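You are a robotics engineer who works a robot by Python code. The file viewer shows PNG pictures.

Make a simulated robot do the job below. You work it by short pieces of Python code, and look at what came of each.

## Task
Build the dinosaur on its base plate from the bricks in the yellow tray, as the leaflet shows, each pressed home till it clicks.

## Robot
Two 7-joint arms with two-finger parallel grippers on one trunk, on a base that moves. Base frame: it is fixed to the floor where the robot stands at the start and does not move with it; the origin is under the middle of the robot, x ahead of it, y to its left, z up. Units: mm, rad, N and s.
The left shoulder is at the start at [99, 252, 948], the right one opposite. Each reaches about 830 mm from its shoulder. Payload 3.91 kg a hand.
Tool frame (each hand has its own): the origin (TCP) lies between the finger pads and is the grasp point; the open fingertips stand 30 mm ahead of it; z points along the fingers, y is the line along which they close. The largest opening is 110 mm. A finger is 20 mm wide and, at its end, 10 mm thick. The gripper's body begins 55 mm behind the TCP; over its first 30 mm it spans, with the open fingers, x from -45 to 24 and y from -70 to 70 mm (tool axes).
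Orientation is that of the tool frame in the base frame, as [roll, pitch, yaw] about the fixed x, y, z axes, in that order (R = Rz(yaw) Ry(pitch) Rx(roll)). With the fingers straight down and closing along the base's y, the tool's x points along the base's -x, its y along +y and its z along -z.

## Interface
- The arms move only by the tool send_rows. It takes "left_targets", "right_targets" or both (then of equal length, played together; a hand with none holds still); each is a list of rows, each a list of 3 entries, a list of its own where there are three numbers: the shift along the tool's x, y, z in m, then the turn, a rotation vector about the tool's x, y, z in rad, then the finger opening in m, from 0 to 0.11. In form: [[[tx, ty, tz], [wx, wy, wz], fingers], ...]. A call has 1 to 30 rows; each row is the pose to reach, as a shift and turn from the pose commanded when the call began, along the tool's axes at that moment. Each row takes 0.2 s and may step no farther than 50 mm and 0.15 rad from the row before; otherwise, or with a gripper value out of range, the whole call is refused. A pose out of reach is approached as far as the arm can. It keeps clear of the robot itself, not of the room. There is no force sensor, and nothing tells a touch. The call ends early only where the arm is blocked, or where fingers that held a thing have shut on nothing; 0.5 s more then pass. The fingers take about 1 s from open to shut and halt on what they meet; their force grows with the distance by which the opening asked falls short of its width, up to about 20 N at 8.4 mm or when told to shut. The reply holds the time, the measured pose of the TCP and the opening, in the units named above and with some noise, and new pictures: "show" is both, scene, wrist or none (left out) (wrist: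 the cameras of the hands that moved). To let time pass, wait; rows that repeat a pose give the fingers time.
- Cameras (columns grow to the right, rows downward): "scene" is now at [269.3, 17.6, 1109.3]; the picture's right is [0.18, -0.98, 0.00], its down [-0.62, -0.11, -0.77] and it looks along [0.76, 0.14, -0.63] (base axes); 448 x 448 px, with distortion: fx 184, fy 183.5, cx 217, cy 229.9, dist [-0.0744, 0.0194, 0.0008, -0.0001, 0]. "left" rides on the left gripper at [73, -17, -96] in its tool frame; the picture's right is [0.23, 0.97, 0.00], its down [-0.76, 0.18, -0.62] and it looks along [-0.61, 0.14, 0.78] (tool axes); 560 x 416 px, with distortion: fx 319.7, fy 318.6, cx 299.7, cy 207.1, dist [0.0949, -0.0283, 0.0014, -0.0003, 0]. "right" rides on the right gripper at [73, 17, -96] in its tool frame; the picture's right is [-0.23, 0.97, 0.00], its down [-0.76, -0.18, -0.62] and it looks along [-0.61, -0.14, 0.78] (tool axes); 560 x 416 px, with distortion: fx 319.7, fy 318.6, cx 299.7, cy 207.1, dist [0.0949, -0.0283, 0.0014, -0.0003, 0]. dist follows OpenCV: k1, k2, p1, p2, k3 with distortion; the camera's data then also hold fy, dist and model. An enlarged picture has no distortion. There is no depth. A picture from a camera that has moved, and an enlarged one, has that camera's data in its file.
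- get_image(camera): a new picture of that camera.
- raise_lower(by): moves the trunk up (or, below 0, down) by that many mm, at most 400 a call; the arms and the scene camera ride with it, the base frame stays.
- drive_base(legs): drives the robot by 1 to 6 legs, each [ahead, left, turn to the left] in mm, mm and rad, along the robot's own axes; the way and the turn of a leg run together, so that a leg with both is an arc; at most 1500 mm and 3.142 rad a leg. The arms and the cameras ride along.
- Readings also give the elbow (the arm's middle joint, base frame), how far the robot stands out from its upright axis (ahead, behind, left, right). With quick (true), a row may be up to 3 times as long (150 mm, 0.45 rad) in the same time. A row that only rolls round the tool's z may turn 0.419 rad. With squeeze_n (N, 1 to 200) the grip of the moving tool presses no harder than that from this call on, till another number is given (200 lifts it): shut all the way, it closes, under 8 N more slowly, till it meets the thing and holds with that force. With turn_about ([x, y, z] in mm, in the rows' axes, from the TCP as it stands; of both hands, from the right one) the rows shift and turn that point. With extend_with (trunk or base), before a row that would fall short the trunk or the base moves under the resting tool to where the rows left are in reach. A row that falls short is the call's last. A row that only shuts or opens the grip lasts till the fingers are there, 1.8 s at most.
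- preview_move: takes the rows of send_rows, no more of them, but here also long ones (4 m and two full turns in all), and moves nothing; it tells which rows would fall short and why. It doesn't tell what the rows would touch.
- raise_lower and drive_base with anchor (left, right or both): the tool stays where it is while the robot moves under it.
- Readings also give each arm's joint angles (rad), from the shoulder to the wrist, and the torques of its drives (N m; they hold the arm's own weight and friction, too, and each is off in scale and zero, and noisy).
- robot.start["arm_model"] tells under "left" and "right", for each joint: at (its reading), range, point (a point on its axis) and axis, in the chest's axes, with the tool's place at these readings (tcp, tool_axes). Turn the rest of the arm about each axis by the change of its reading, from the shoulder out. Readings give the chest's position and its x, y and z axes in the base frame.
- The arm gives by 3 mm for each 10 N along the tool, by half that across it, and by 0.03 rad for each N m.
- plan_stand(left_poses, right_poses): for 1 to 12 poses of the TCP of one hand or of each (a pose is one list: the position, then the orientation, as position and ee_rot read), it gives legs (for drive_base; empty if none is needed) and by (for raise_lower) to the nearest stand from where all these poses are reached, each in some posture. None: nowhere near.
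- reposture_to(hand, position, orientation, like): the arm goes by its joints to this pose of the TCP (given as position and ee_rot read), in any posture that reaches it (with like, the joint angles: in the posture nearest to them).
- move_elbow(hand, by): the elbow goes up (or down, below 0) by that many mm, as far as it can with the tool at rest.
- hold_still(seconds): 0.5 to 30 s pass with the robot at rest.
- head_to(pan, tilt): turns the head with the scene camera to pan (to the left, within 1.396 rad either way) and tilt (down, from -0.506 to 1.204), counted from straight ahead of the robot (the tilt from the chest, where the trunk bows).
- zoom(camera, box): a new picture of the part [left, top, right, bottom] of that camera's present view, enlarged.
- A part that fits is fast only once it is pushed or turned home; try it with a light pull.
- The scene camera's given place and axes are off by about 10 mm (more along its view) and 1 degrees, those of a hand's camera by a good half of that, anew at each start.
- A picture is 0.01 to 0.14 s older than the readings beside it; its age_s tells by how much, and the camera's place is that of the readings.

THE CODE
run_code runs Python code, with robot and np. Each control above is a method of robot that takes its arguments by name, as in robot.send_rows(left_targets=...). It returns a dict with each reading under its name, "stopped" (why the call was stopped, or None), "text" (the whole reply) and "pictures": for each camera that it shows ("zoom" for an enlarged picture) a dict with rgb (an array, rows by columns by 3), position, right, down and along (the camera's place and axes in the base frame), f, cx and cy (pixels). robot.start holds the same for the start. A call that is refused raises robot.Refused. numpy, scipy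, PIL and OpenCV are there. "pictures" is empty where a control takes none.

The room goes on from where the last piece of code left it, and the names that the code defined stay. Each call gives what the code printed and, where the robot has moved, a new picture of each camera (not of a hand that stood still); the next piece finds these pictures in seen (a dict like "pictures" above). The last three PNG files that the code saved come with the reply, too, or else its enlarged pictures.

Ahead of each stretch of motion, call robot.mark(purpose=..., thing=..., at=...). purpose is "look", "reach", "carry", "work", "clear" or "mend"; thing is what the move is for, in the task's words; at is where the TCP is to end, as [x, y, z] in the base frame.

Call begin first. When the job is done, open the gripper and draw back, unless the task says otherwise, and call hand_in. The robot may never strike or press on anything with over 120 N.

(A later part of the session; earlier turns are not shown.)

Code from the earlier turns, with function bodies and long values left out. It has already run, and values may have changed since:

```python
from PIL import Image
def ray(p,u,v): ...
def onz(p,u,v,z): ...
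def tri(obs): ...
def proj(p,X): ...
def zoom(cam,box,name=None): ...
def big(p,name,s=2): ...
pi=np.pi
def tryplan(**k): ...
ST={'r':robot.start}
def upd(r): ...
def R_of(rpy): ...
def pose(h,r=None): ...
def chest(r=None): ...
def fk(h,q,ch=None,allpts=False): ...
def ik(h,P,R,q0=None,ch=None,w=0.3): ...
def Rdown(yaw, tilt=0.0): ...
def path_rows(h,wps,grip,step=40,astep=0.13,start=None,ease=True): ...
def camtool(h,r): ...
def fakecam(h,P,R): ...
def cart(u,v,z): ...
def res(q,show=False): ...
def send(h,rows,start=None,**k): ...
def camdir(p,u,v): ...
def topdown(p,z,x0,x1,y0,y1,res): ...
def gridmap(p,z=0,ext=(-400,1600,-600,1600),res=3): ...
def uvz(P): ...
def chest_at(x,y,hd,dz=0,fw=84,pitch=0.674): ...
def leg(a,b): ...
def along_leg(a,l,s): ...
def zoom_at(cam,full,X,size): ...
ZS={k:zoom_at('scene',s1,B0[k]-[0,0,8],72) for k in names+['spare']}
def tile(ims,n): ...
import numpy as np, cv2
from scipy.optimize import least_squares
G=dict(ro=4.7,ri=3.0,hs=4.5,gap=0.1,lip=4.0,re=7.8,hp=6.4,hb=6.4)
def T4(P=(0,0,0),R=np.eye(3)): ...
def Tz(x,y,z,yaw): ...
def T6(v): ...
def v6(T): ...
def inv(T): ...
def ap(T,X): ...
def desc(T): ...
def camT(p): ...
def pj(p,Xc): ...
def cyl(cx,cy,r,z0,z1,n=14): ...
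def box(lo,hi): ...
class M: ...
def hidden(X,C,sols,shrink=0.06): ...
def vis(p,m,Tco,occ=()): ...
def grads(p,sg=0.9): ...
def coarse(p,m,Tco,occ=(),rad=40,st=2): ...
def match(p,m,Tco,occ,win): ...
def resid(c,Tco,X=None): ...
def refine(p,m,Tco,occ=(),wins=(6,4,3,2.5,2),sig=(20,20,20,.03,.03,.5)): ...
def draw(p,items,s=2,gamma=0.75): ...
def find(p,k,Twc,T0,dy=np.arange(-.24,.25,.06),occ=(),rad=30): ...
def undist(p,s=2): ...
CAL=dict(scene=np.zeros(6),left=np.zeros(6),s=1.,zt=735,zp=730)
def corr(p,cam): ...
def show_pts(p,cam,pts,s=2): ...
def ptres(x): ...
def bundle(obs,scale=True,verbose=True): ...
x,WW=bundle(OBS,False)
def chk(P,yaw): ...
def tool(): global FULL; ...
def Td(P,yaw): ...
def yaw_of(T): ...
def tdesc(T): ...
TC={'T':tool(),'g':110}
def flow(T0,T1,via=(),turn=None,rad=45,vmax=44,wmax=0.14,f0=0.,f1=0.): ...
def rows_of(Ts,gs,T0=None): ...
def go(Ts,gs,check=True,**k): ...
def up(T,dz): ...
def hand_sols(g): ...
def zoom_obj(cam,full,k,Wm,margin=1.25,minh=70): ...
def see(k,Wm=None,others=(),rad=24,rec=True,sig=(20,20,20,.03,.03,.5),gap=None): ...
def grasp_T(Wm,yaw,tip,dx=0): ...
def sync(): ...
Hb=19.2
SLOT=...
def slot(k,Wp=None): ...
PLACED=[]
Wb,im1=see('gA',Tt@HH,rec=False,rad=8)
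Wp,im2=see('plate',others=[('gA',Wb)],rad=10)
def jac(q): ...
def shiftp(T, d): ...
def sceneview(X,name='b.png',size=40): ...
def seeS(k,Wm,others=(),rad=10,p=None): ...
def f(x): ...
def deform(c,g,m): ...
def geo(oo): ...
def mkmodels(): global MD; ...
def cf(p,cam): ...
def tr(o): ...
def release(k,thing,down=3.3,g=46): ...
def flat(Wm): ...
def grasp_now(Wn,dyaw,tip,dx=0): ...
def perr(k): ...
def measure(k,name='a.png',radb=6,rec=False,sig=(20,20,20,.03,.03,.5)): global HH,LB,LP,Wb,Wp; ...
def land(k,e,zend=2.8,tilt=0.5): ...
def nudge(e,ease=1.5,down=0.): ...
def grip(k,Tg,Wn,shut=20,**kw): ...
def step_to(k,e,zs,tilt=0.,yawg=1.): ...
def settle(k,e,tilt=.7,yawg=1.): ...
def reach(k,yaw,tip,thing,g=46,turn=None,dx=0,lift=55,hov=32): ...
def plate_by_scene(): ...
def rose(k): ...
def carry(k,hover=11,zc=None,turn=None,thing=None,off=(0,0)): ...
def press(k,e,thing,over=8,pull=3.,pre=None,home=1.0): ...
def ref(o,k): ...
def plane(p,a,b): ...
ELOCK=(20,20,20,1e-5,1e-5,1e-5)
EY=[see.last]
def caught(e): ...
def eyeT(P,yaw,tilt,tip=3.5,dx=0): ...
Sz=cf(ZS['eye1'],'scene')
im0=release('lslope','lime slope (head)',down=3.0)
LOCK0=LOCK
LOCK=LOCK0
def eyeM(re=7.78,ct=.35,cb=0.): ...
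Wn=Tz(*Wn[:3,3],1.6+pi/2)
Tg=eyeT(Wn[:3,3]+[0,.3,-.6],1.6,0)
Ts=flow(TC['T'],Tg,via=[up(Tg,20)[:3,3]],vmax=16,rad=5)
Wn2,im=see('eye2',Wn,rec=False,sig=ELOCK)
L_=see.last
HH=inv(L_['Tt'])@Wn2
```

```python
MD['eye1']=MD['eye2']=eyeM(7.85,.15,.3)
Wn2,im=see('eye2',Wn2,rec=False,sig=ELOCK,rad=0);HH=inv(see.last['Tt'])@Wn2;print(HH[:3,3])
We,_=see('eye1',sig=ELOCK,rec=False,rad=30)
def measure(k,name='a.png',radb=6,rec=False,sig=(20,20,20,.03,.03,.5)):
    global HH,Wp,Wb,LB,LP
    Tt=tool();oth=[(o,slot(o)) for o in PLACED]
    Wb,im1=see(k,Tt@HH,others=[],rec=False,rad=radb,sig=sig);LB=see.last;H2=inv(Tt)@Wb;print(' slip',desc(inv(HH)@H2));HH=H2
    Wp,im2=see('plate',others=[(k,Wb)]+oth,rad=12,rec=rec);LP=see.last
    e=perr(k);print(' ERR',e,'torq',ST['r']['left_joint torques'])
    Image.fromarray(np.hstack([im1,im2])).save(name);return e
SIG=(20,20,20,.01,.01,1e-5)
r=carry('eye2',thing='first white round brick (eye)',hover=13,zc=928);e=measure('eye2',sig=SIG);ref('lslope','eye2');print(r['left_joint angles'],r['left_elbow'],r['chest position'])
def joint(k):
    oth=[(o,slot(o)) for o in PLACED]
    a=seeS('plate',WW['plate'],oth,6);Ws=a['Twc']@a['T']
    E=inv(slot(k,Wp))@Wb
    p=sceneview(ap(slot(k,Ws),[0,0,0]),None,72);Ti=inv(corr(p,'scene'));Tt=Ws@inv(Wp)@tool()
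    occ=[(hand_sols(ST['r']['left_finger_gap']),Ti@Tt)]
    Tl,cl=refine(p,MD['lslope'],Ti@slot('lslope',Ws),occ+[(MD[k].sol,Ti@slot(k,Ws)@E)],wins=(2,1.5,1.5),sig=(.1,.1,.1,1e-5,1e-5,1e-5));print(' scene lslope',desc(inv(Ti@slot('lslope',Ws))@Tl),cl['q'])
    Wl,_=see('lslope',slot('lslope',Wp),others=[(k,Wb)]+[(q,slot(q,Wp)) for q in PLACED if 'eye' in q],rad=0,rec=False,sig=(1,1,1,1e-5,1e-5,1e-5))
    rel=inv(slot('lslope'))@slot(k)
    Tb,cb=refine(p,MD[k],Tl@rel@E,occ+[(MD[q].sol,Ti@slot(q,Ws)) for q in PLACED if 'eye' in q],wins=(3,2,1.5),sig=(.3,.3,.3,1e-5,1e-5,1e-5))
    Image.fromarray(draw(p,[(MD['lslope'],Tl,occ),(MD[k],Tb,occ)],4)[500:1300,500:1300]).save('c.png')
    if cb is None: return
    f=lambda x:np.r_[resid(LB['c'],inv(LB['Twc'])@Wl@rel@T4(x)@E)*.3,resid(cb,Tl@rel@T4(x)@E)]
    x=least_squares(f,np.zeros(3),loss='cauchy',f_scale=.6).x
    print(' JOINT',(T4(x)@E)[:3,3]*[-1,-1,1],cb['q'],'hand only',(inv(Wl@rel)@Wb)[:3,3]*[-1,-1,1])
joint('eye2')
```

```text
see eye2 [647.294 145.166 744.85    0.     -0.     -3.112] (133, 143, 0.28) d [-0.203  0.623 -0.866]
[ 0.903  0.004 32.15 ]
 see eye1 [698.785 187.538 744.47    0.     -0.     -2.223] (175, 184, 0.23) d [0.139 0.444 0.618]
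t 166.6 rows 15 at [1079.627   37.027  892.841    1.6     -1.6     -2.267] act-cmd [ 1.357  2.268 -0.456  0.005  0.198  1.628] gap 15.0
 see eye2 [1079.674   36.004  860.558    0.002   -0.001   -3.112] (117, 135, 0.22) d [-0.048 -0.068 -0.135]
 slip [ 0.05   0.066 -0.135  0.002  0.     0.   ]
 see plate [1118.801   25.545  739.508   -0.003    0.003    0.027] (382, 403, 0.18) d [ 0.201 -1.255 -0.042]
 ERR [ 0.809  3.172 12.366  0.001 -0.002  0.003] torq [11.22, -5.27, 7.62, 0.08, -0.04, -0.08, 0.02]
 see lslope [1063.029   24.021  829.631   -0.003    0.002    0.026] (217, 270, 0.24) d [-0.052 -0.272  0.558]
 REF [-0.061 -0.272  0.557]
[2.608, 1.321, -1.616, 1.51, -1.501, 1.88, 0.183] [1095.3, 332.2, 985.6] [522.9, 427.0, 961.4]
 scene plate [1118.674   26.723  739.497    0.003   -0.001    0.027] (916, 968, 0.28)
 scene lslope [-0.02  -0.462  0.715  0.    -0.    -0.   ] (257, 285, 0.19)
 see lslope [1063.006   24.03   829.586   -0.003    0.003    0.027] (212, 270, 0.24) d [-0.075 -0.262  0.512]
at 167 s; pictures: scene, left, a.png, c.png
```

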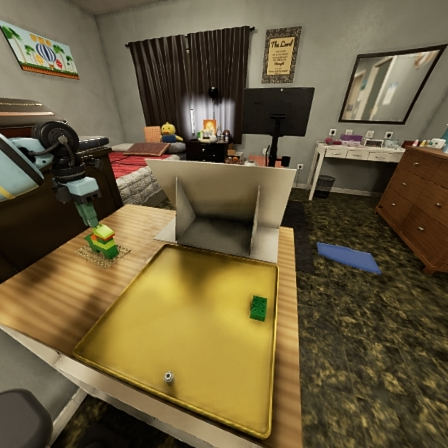

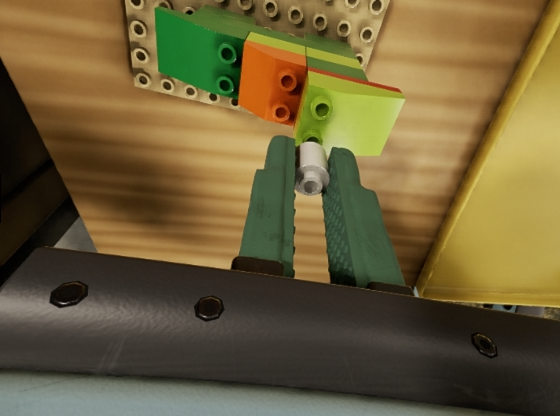

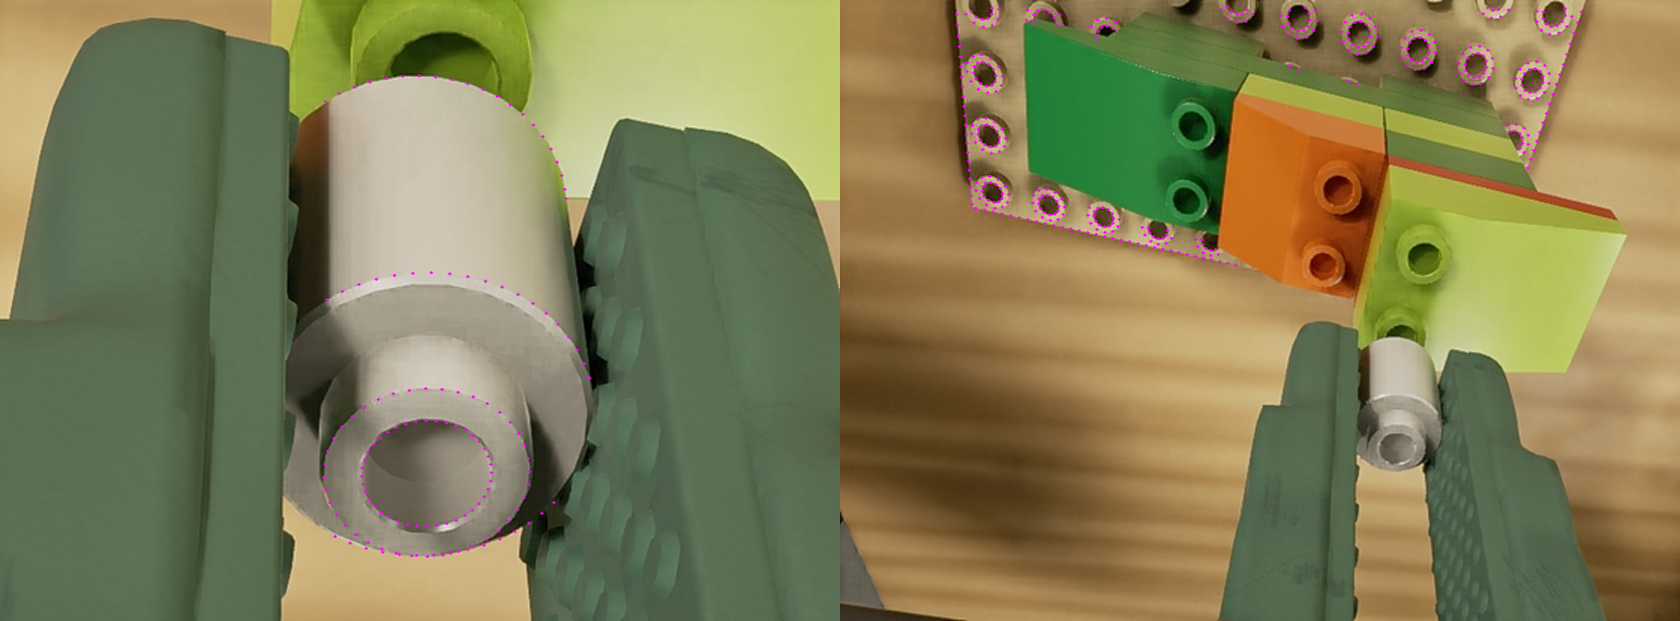

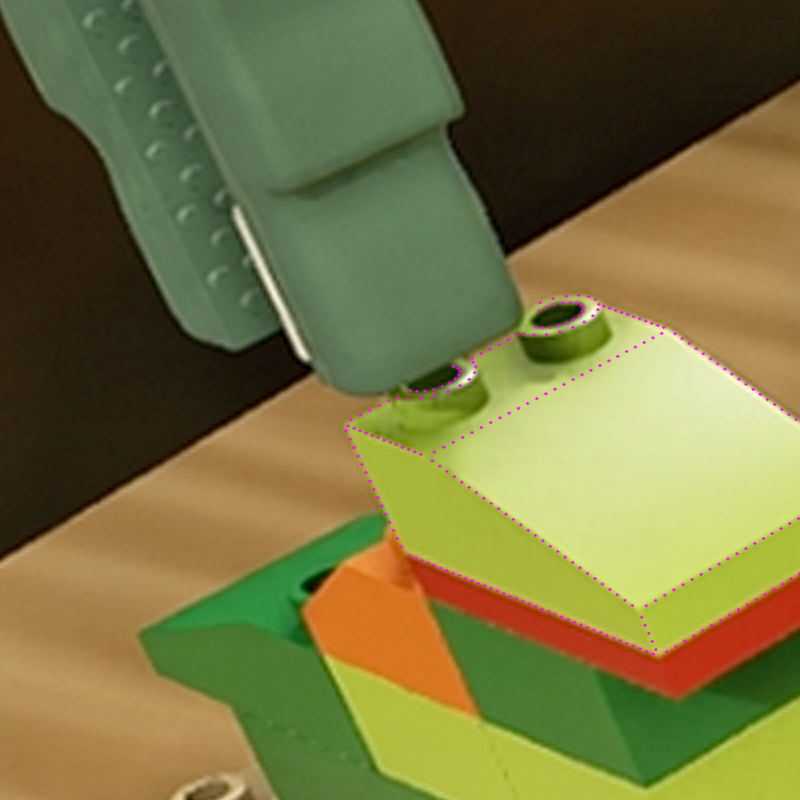

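```python
for k in('eye1','eye2'): SLOT[k]=(40,SLOT[k][1],5*Hb+6.4+.35,0)
BIAS=np.array([-.05,-.3,0]);e=perr('eye2')
step_to('eye2',e,[(e[2]+12)/3,6],0,0);e=measure('eye2',sig=SIG)
step_to('eye2',e,[min(e[2],5.3),2.7],0,0);e=measure('eye2',sig=SIG);ref('lslope','eye2')
```

```text
t 167.3 rows 2 at [1077.235   34.187  885.941    1.599   -0.064   -2.886] act-cmd [-1.619  0.653 -0.885 -0.001  1.536 -0.619] gap 15.0
 see eye2 [1077.281   33.202  853.675    0.      -0.002   -3.112] (120, 135, 0.22) d [-0.021 -0.012  0.02 ]
 slip [ 0.021  0.012  0.02  -0.    -0.001  0.   ]
 see plate [1117.769   26.461  739.244   -0.001    0.004    0.026] (435, 457, 0.17) d [-0.831 -0.339 -0.306]
 ERR [-0.701 -0.332  5.348  0.001 -0.002  0.003] torq [11.14, -4.22, 7.69, 0.55, -0.06, -0.16, -0.01]
t 168.0 rows 2 at [1079.63    32.869  884.203    1.6     -3.157   -3.653] act-cmd [ 1.745 -1.366  0.91   0.001 -3.093 -0.766] gap 15.0
 see eye2 [1079.7     31.78   851.953    0.003   -0.001   -3.111] (120, 134, 0.19) d [-0.001 -0.004  0.012]
 slip [ 0.001  0.004  0.012 -0.    -0.     0.   ]
 see plate [1119.821   26.17   738.993   -0.003    0.003    0.028] (464, 489, 0.18) d [ 1.221 -0.63  -0.557]
 ERR [-0.304 -1.601  3.903 -0.    -0.002  0.003] torq [9.82, -5.02, 6.76, -0.41, -0.11, -0.22, 0.0]
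 see lslope [1063.941   24.618  829.099   -0.005    0.002    0.025] (195, 225, 0.33) d [-0.176 -0.261  0.531]
 REF [-0.184 -0.257  0.529]
at 168 s; pictures: scene, left, a.png
```

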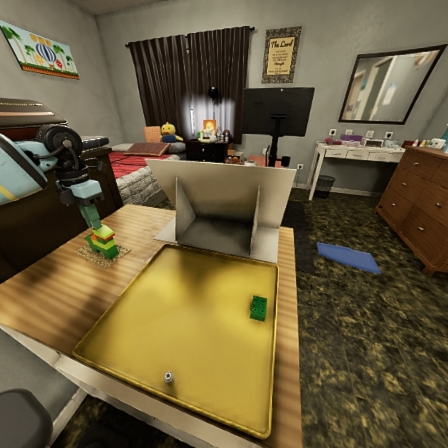

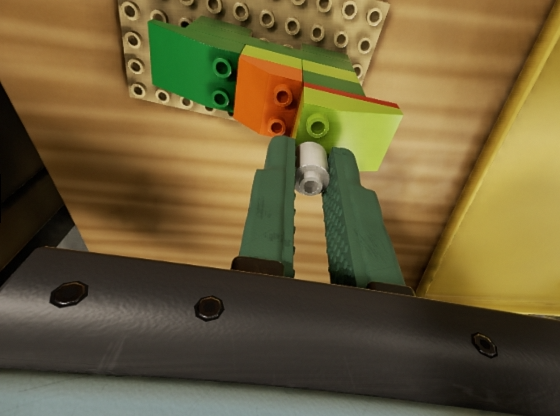

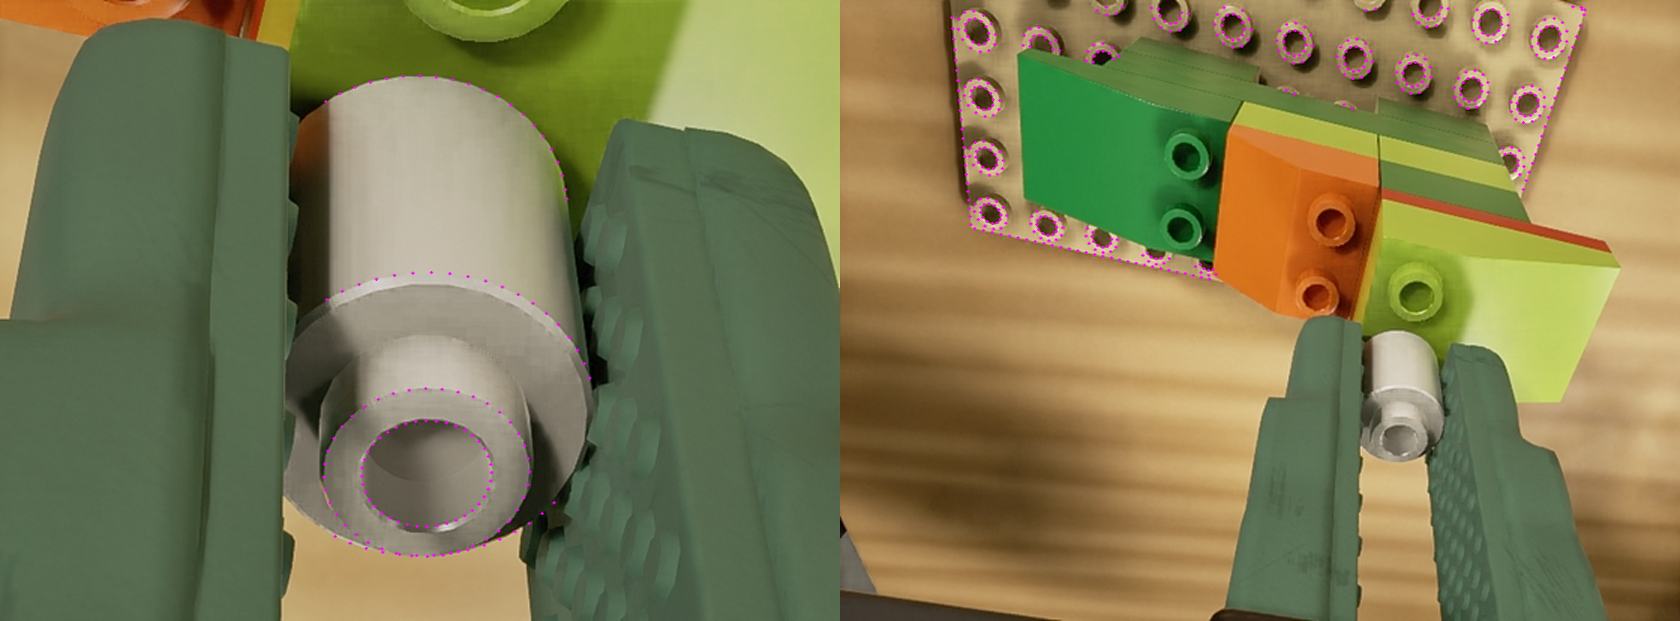

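```python
BIAS=np.array([-.15,0,0])
T=TC['T'];d=(BIAS-e[:3])*[1,1,0];n=np.linalg.norm(d);d=d*(n+.15)/n
go([shiftp(T,d*.65+[0,0,.8]),shiftp(T,d)],TC['g']);e=measure('eye2',sig=SIG)
```

```text
t 168.5 rows 2 at [1078.369   32.904  885.597    1.6     -1.654   -4.418] act-cmd [ 0.359 -3.085  2.304  0.002 -1.59  -1.531] gap 15.0
 see eye2 [1078.463   31.873  853.329    0.002   -0.      -3.111] (120, 135, 0.22) d [-0.001  0.009 -0.016]
 slip [ 0.    -0.009 -0.016  0.     0.     0.   ]
 see plate [1118.929   25.961  740.435   -0.001    0.003    0.028] (463, 482, 0.16) d [ 0.329 -0.839  0.885]
 ERR [-0.592 -1.044  3.839 -0.001 -0.002  0.003] torq [10.78, -3.85, 7.04, 0.6, 0.08, 0.01, 0.01]
at 169 s; pictures: scene, a.png
```

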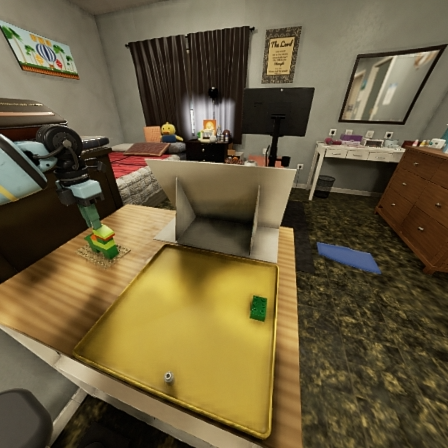

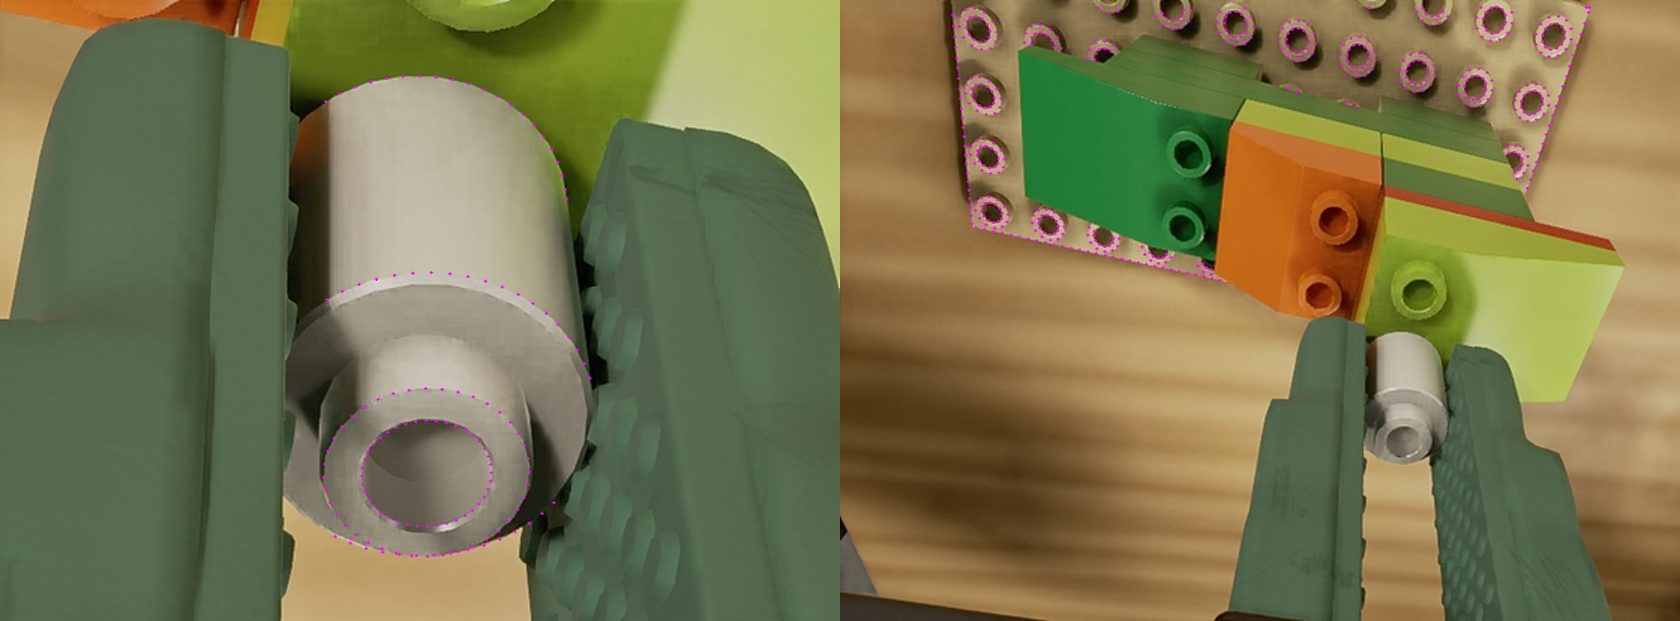

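```python
T=TC['T'];d=(BIAS-e[:3])*[1,1,0];n=np.linalg.norm(d);d=d*(n+.15)/n
go([shiftp(T,d*.65+[0,0,.8]),shiftp(T,d)],TC['g']);e=measure('eye2',sig=SIG)
```

```text
t 169.0 rows 2 at [1078.922   35.246  883.457    1.6     -1.321   -2.48 ] act-cmd [ 0.44  -1.937  0.164  0.001 -1.257  0.407] gap 15.0
 see eye2 [1078.954   34.224  851.193    0.001   -0.002   -3.111] (122, 135, 0.2) d [ 0.001 -0.001  0.004]
 slip [-0.001  0.001  0.004  0.     0.     0.   ]
 see plate [1119.056   27.075  739.05    -0.002    0.002    0.025] (439, 463, 0.16) d [ 0.456  0.275 -0.5  ]
 ERR [-0.149 -0.03   3.122  0.     0.     0.005] torq [10.95, -4.24, 7.39, 0.36, -0.02, 0.06, -0.03]
at 169 s; pictures: scene, a.png
```

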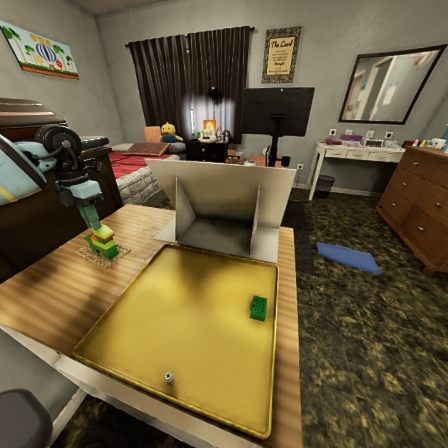

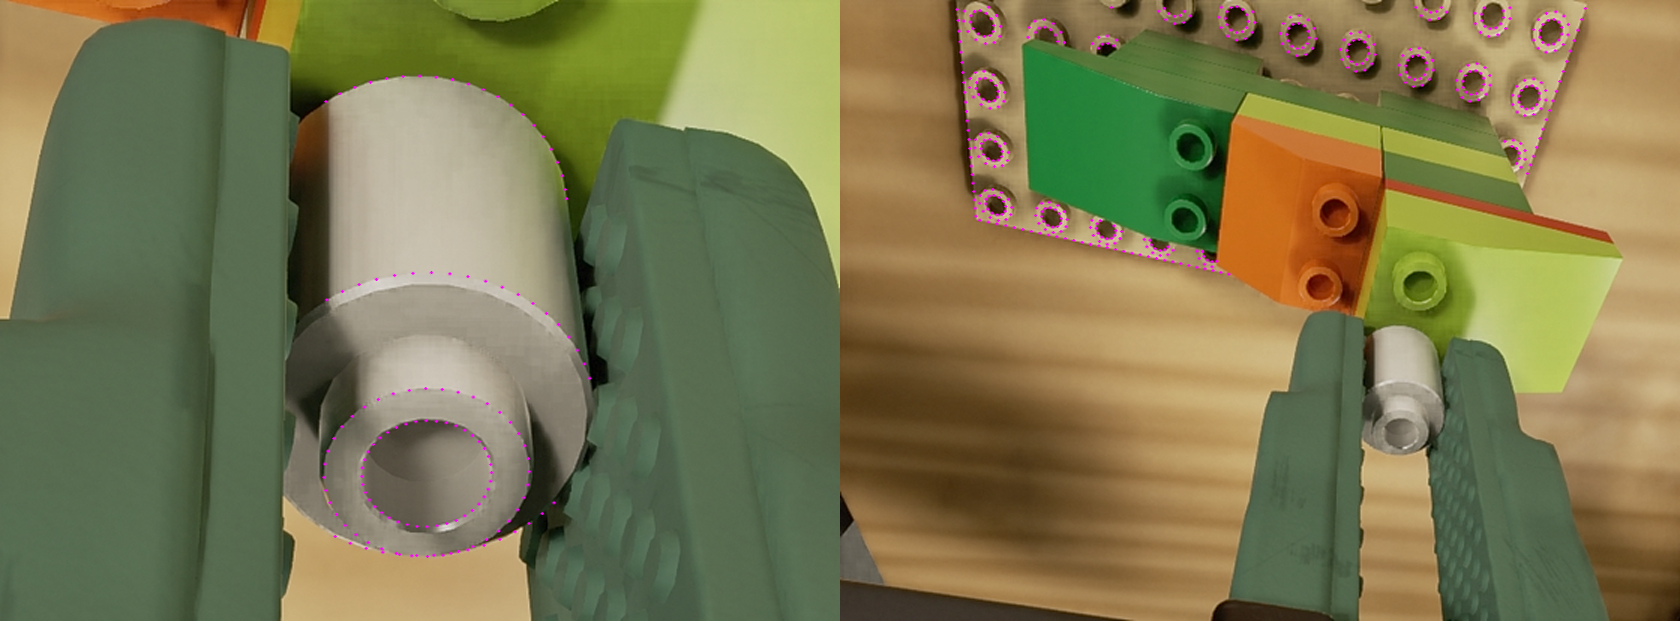

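```python
e,dz=press('eye2',e,'first white round brick (eye)',over=6.5,pull=1.6,home=.4)
```

```text
t 169.9 rows 4 at [1078.715   35.871  880.31     1.598  -10.845   -5.951] act-cmd [  0.234  -1.313   6.217  -0.001 -10.781  -3.065] gap 15.0
 see eye2 [1078.862   34.555  848.048    0.011    0.001   -3.113] (120, 135, 0.21) d [ 0.005  0.013 -0.009]
 slip [-0.005 -0.013 -0.009 -0.    -0.     0.   ]
 see plate [1119.091   26.828  739.399   -0.004    0.003    0.023] (460, 478, 0.19) d [ 0.491  0.028 -0.151]
 ERR [-0.356  0.186 -0.382 -0.006 -0.004  0.005] torq [6.38, -4.1, 3.9, 0.66, 0.69, 0.33, -0.04]
t 170.8 rows 3 at [1079.353   35.865  879.171    1.6     -2.209   -3.686] act-cmd [ 0.872 -1.318 -3.022  0.001 -2.145 -0.799] gap 15.0
 see eye2 [1079.413   34.828  846.894    0.002   -0.001   -3.111] (123, 134, 0.23) d [-0.016  0.001 -0.005]
 slip [ 0.016 -0.001 -0.005  0.    -0.    -0.   ]
 see plate [1119.479   27.459  738.092   -0.003    0.004    0.024] (436, 459, 0.17) d [ 0.879  0.659 -1.458]
 ERR [-0.279  0.041 -0.274  0.001 -0.002  0.006] torq [11.79, -5.08, 8.19, -0.02, -0.05, -0.04, 0.01]
 scene plate [1118.89    27.513  739.788    0.004    0.       0.024] (919, 964, 0.3)
plate rose 0.2380103566207481
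at 171 s; pictures: scene, left, a.png
```

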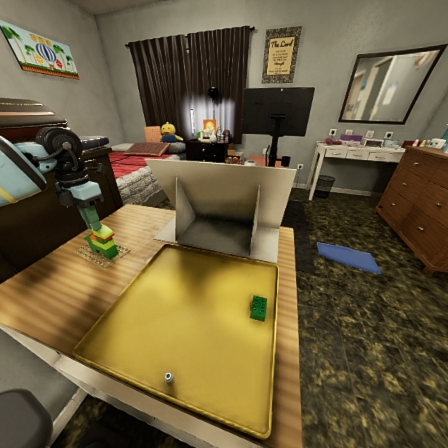

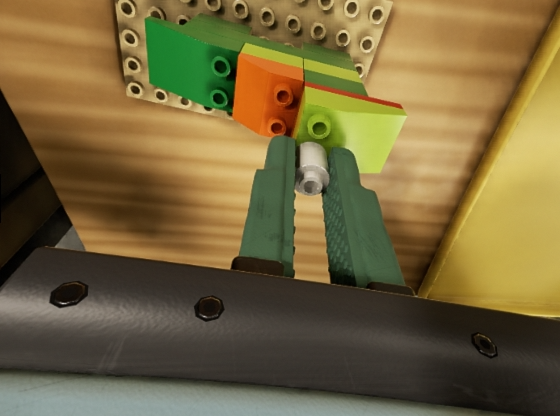

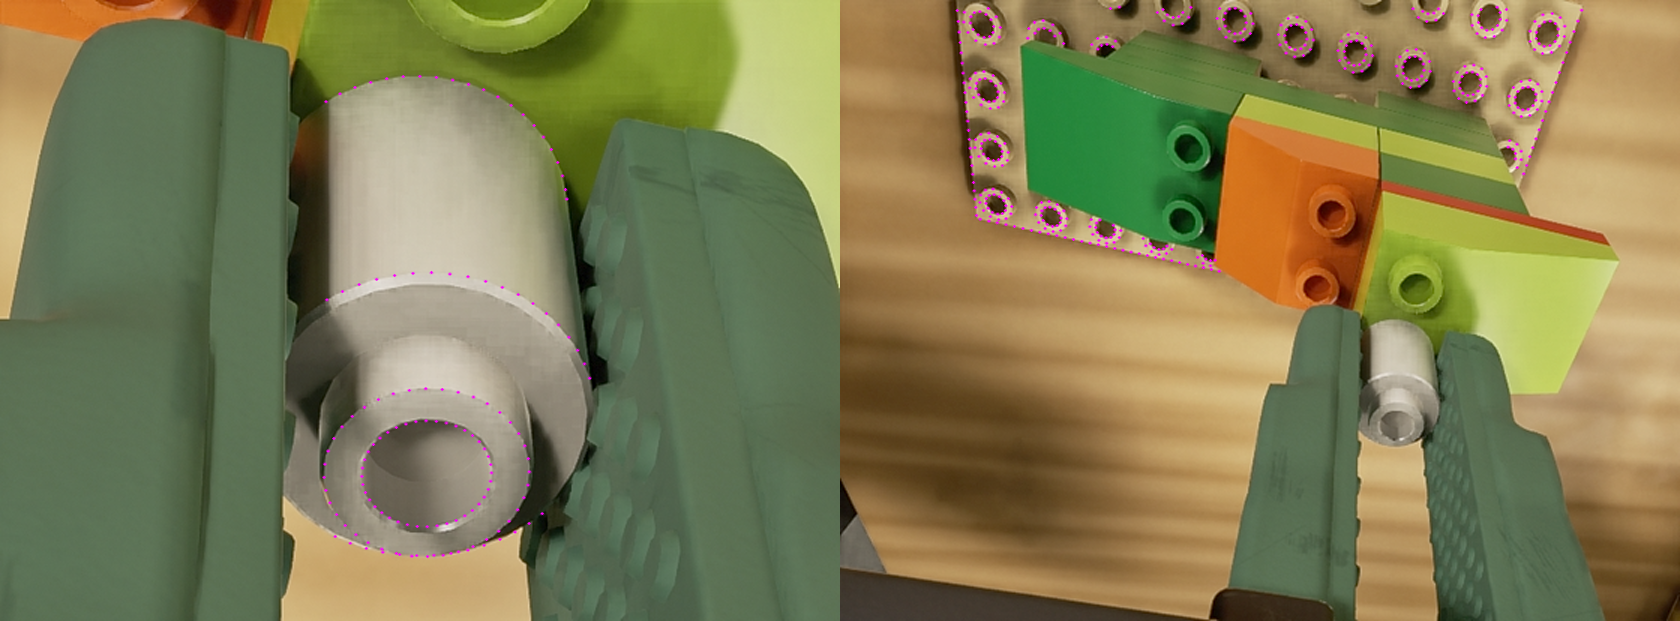

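```python
go([up(TC['T'],1.5)],TC['g']);e=measure('eye2',sig=SIG);dz=rose('eye2');print(dz)
```

```text
t 171.3 rows 1 at [1077.407   35.593  882.745    1.6     -2.886   -2.471] act-cmd [-1.074 -1.591 -0.948  0.001 -2.822  0.415] gap 15.0
 see eye2 [1077.433   34.524  850.488    0.003   -0.002   -3.111] (120, 134, 0.21) d [ 0.005 -0.01   0.019]
 slip [-0.005  0.01   0.019 -0.     0.    -0.   ]
 see plate [1115.563   28.197  740.83     0.006    0.021    0.026] (460, 494, 0.17) d [-3.037  1.397  1.28 ]
 ERR [-0.277  0.005 -0.173 -0.009 -0.019  0.004] torq [11.93, -4.95, 8.23, -0.1, -0.12, -0.02, -0.02]
 scene plate [1116.86    28.693  741.759    0.013    0.018    0.025] (905, 964, 0.29)
2.2086399072335325
at 171 s; pictures: scene, a.png
```

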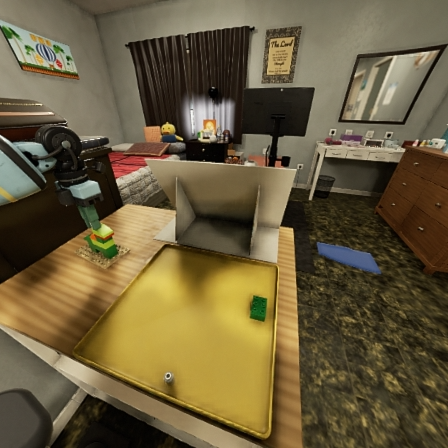

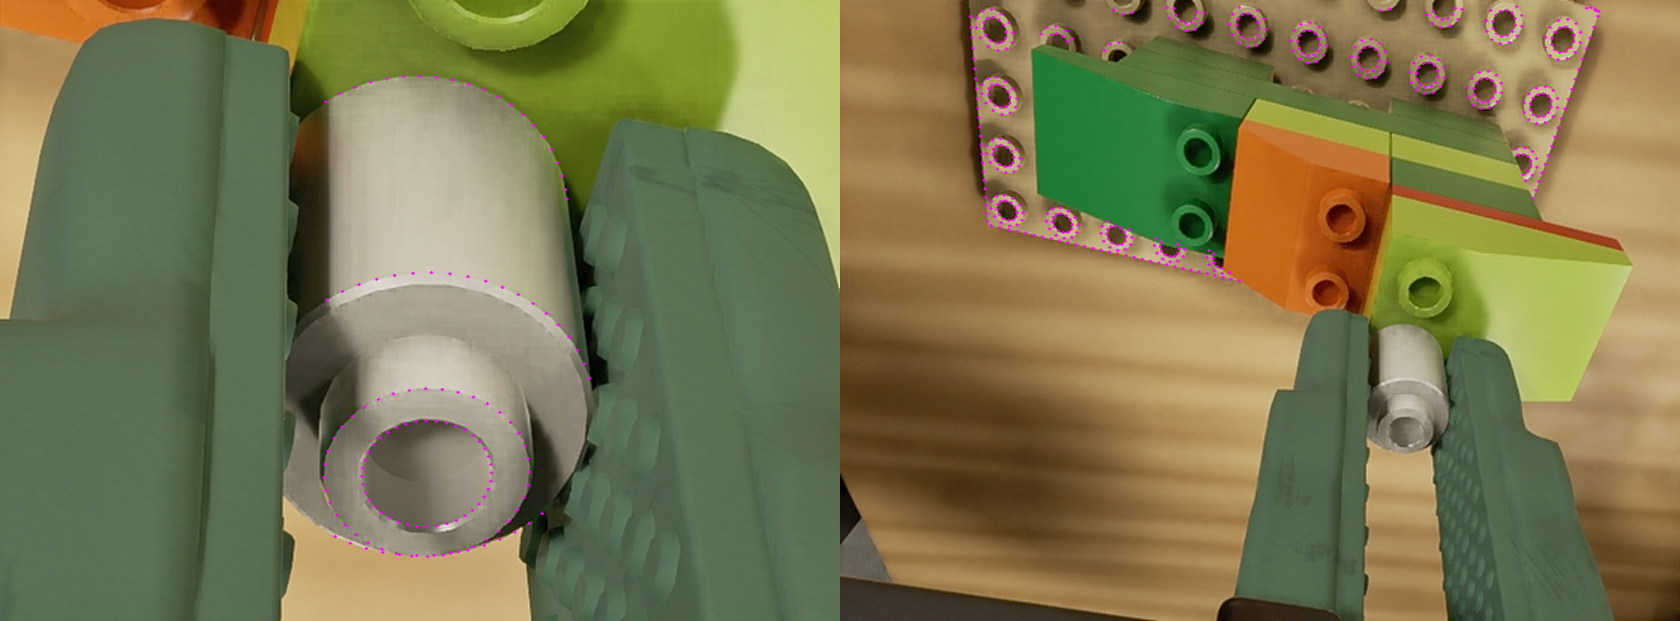

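```python
im0=release('eye2','first white round brick (eye)',down=4.2,g=32)
WW['eye1']=Tz(*We[:2,3],CAL['zt'],1.78+pi/2)
Tg=eyeT(WW['eye1'][:3,3],1.78,.11,4.5,-2.5);robot.mark(purpose='reach',thing='second white round brick (eye)',at=Tg[:3,3].tolist())
plate_by_scene()
sync();T0=TC['T'];Th=up(Tg,29)
Ts=flow(T0,Th,via=[T0[:3,3]+[0,0,48],Th[:3,3]+[0,0,55]],f0=30,f1=60)
go(Ts,32);Wn,im=see('eye1',rad=30,sig=ELOCK,rec=False);Image.fromarray(np.hstack([im0,im])).save('a.png');print(ST['r']['left_joint angles'],ST['r']['left_elbow'])
```

```text
t 172.1 rows 2 at [1079.833   35.52   878.711    1.6     -0.545   -2.634] act-cmd [ 1.352 -1.664 -0.783  0.001 -0.481  0.253] gap 32.1
 see plate [1120.456   26.846  738.574   -0.002    0.002    0.027] (432, 452, 0.18) d [ 1.856  0.046 -0.976]
 see eye2 [1080.352   33.583  848.257   -0.003   -0.003   -2.974] (178, 195, 0.23) d [-0.162 -0.429  0.654]
 SEAT [ 0.175  0.425  0.652 -0.005 -0.     0.141]
 scene plate [1119.067   27.285  739.659    0.003   -0.001    0.026] (905, 966, 0.27)
t 175.2 rows 14 at [699.236 184.58  809.958   1.778 103.757  19.289] act-cmd [-0.6    1.997  3.023 -0.002 -3.844 -3.556] gap 32.1
 see eye1 [698.314 187.491 744.265   0.     -0.     -2.932] (174, 194, 0.3) d [-0.471 -0.046  0.413]
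[2.581, 0.826, -1.7, 2.463, -1.232, 1.452, 1.763] [1009.1, 193.0, 1021.6]
at 175 s; pictures: scene, left, a.png
```

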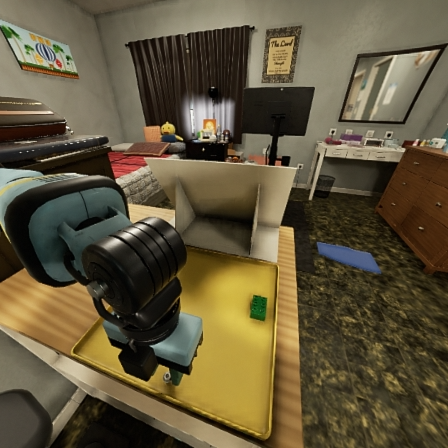

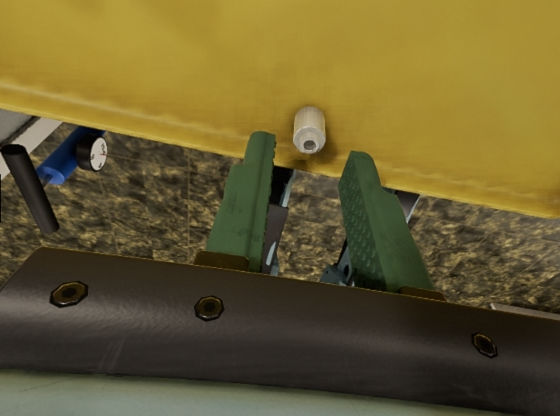

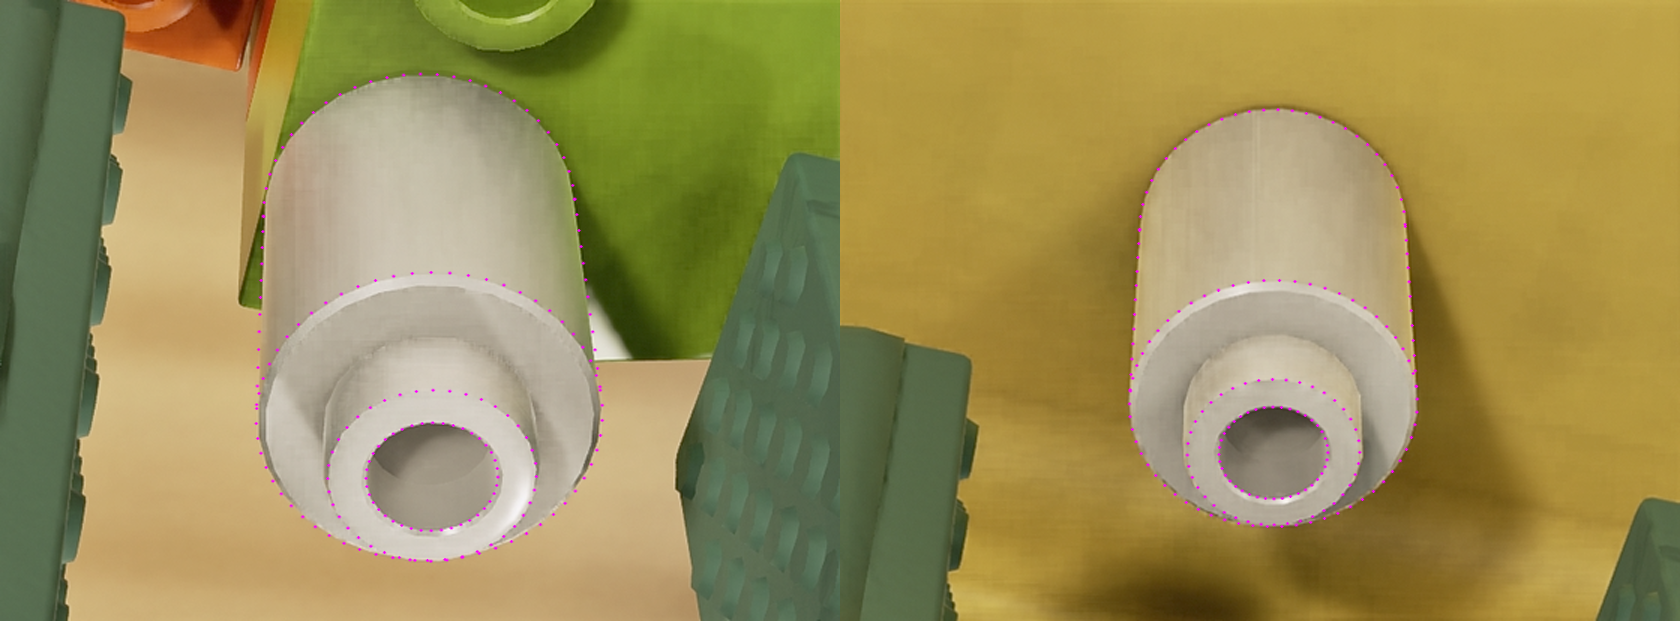

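```python
Tg=eyeT(Wn[:3,3],1.78,.11,4.5,-2.5);sync();Ts=flow(TC['T'],Tg,via=[up(Tg,22)[:3,3]],vmax=16,rad=5)
go(Ts+[Tg],[32]*len(Ts)+[4])
Wn2,im=see('eye1',Wn,rec=False,sig=ELOCK);Image.fromarray(im).save('b.png');HH=inv(see.last['Tt'])@Wn2;print(HH[:3,3],tdesc(slot('eye1')@inv(HH)))
assert abs(yaw_of(slot('eye1')@inv(HH))-1.6)<.1 and 13<ST['r']['left_finger_gap']<16.5 and see.last['c']['q'][0]>.6*see.last['c']['q'][1]
r=carry('eye1',thing='second white round brick (eye)',hover=13,zc=940,off=(0,-6));e=measure('eye1',sig=SIG);ref('lslope','eye1')
p=sceneview(slot('eye2')[:3,3],'c.png',40)
```

```text
t 177.0 rows 6 at [699.242 181.09  778.321   1.777 114.112  23.975] act-cmd [-0.124 -1.447 -0.027 -0.003  6.511  1.131] gap 15.1
 see eye1 [697.847 187.69  745.019   0.     -0.     -2.932] (107, 115, 0.27) d [-0.467  0.198  0.754]
[-2.826  0.009 33.861] [1079.455   11.511  881.911    1.594  116.572    2.764]
t 180.4 rows 15 at [1080.454    8.311  892.013    1.597  111.212    4.897] act-cmd [ 0.844  2.797 -2.898  0.003 -5.36   2.133] gap 15.0
 see eye1 [1080.215   14.756  858.582    0.009   -0.001   -3.113] (106, 112, 0.21) d [ 0.009 -0.12  -0.093]
 slip [-0.006  0.12  -0.094  0.004  0.001  0.   ]
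 see plate [1118.388   27.516  739.504   -0.       0.005    0.026] (603, 614, 0.14) d [-0.678  0.231 -0.154]
 ERR [ 0.973 -3.786  9.951 -0.009 -0.004  0.003] torq [13.17, -5.68, 7.06, 0.21, -0.01, -0.02, 0.04]
 see lslope [1062.681   25.781  829.785   -0.022   -0.       0.023] (102, 118, 0.1) d [-0.131 -0.313  0.628]
 REF [-0.142 -0.31   0.628]
at 180 s; pictures: scene, left, b.png, a.png, c.png
```

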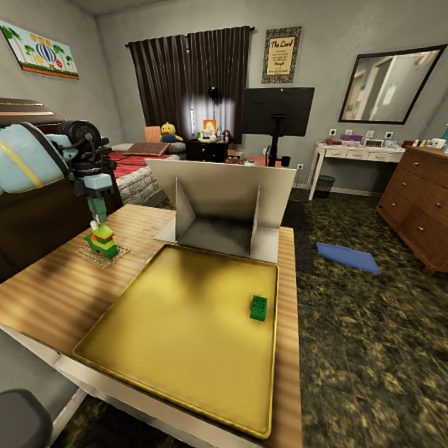

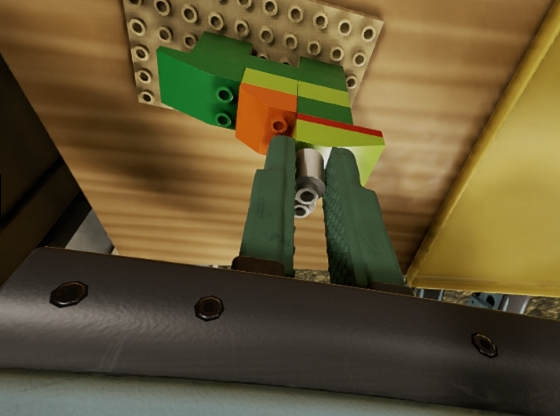

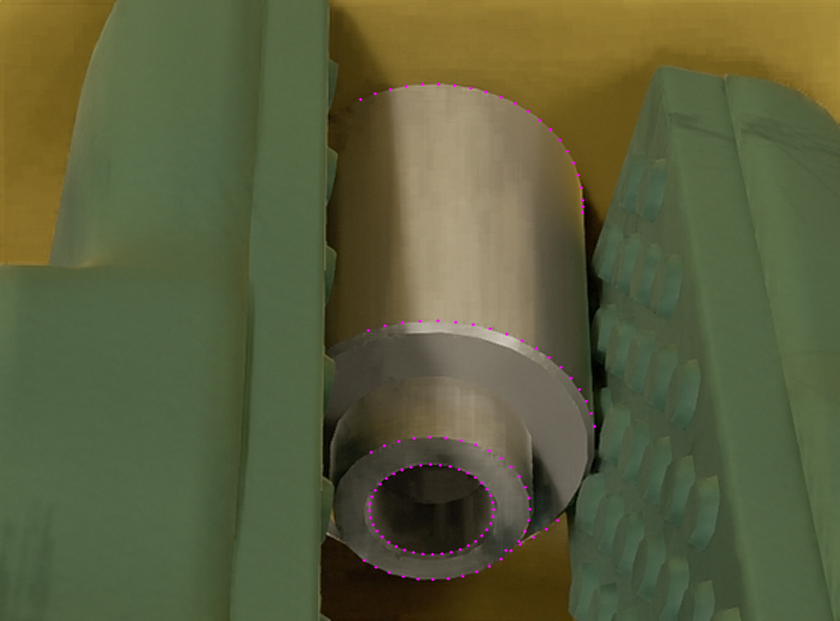

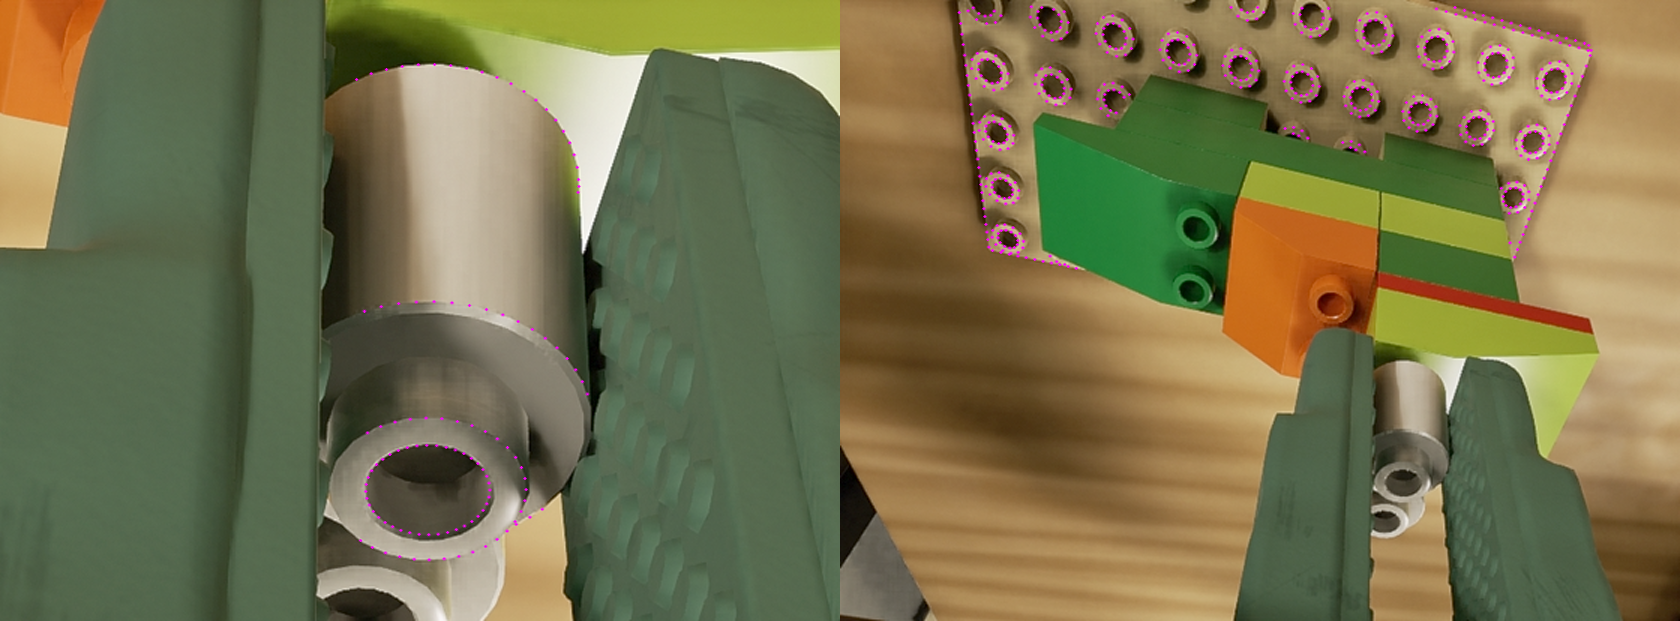

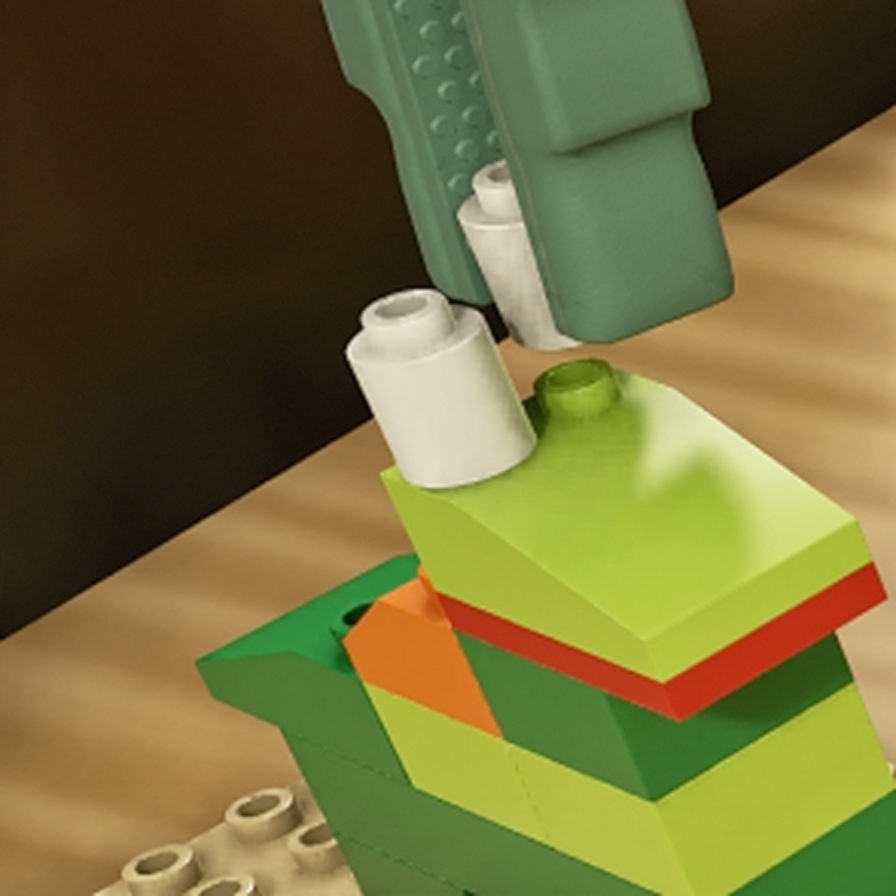

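```python
joint('eye1')
BIAS=np.array([-.2,-.15,0])
step_to('eye1',e,[(e[2]+12)/3,6],0.4,0);e=measure('eye1',sig=SIG)
step_to('eye1',e,[min(e[2],5.3),2.7],0,0);e=measure('eye1',sig=SIG);joint('eye1')
```

```text
scene plate [1119.228   27.327  739.487    0.002   -0.001    0.026] (924, 967, 0.29)
 scene lslope [-0.035 -0.423  0.465 -0.     0.    -0.   ] (229, 313, 0.24)
 see lslope [1062.58    26.028  829.698   -0.       0.005    0.026] (79, 121, 0.11) d [-0.232 -0.066  0.541]
 JOINT [ 1.297 -4.063  9.799] (63, 72, 0.18) hand only [ 1.208 -3.725  9.411]
t 181.2 rows 2 at [1079.971   10.864  887.8      1.597  118.937    7.395] act-cmd [ 0.728 -0.933 -0.238  0.001  4.189  0.867] gap 15.0
 see eye1 [1079.646   17.568  854.422    0.001   -0.003   -3.112] (106, 112, 0.21) d [0.    0.001 0.001]
 slip [-0.    -0.001  0.001 -0.    -0.     0.   ]
 see plate [1119.286   26.565  738.68    -0.001    0.002    0.027] (528, 547, 0.15) d [ 0.219 -0.72  -0.979]
 ERR [-0.131 -0.061  6.692  0.     0.001  0.003] torq [13.51, -5.42, 7.1, 0.05, -0.1, -0.03, 0.01]
t 181.8 rows 2 at [1079.372    9.889  885.724    1.597  119.228    7.383] act-cmd [-0.532 -0.884  1.916  0.     0.291 -0.012] gap 15.0
 see eye1 [1079.038   16.582  852.351    0.002   -0.003   -3.112] (108, 112, 0.21) d [-0.008 -0.021  0.003]
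 slip [ 0.009  0.02   0.003  0.001 -0.    -0.   ]
 see plate [1119.318   26.356  739.224    0.001    0.003    0.027] (555, 569, 0.15) d [ 0.251 -0.929 -0.434]
 ERR [-0.916 -0.571  4.046 -0.002 -0.     0.002] torq [11.2, -4.93, 6.56, 0.65, 0.04, -0.14, 0.05]
 scene plate [1119.163   27.456  739.728    0.002   -0.001    0.026] (922, 966, 0.31)
 scene lslope [-0.03  -0.484  0.412 -0.     0.    -0.   ] (189, 261, 0.2)
 see lslope [1063.417   24.631  829.375    0.001    0.003    0.027] (77, 116, 0.17) d [-0.228 -0.124  0.561]
 JOINT [-0.603 -0.778  3.843] (66, 71, 0.3) hand only [-0.683 -0.454  3.486]
at 182 s; pictures: scene, left, a.png, c.png
```

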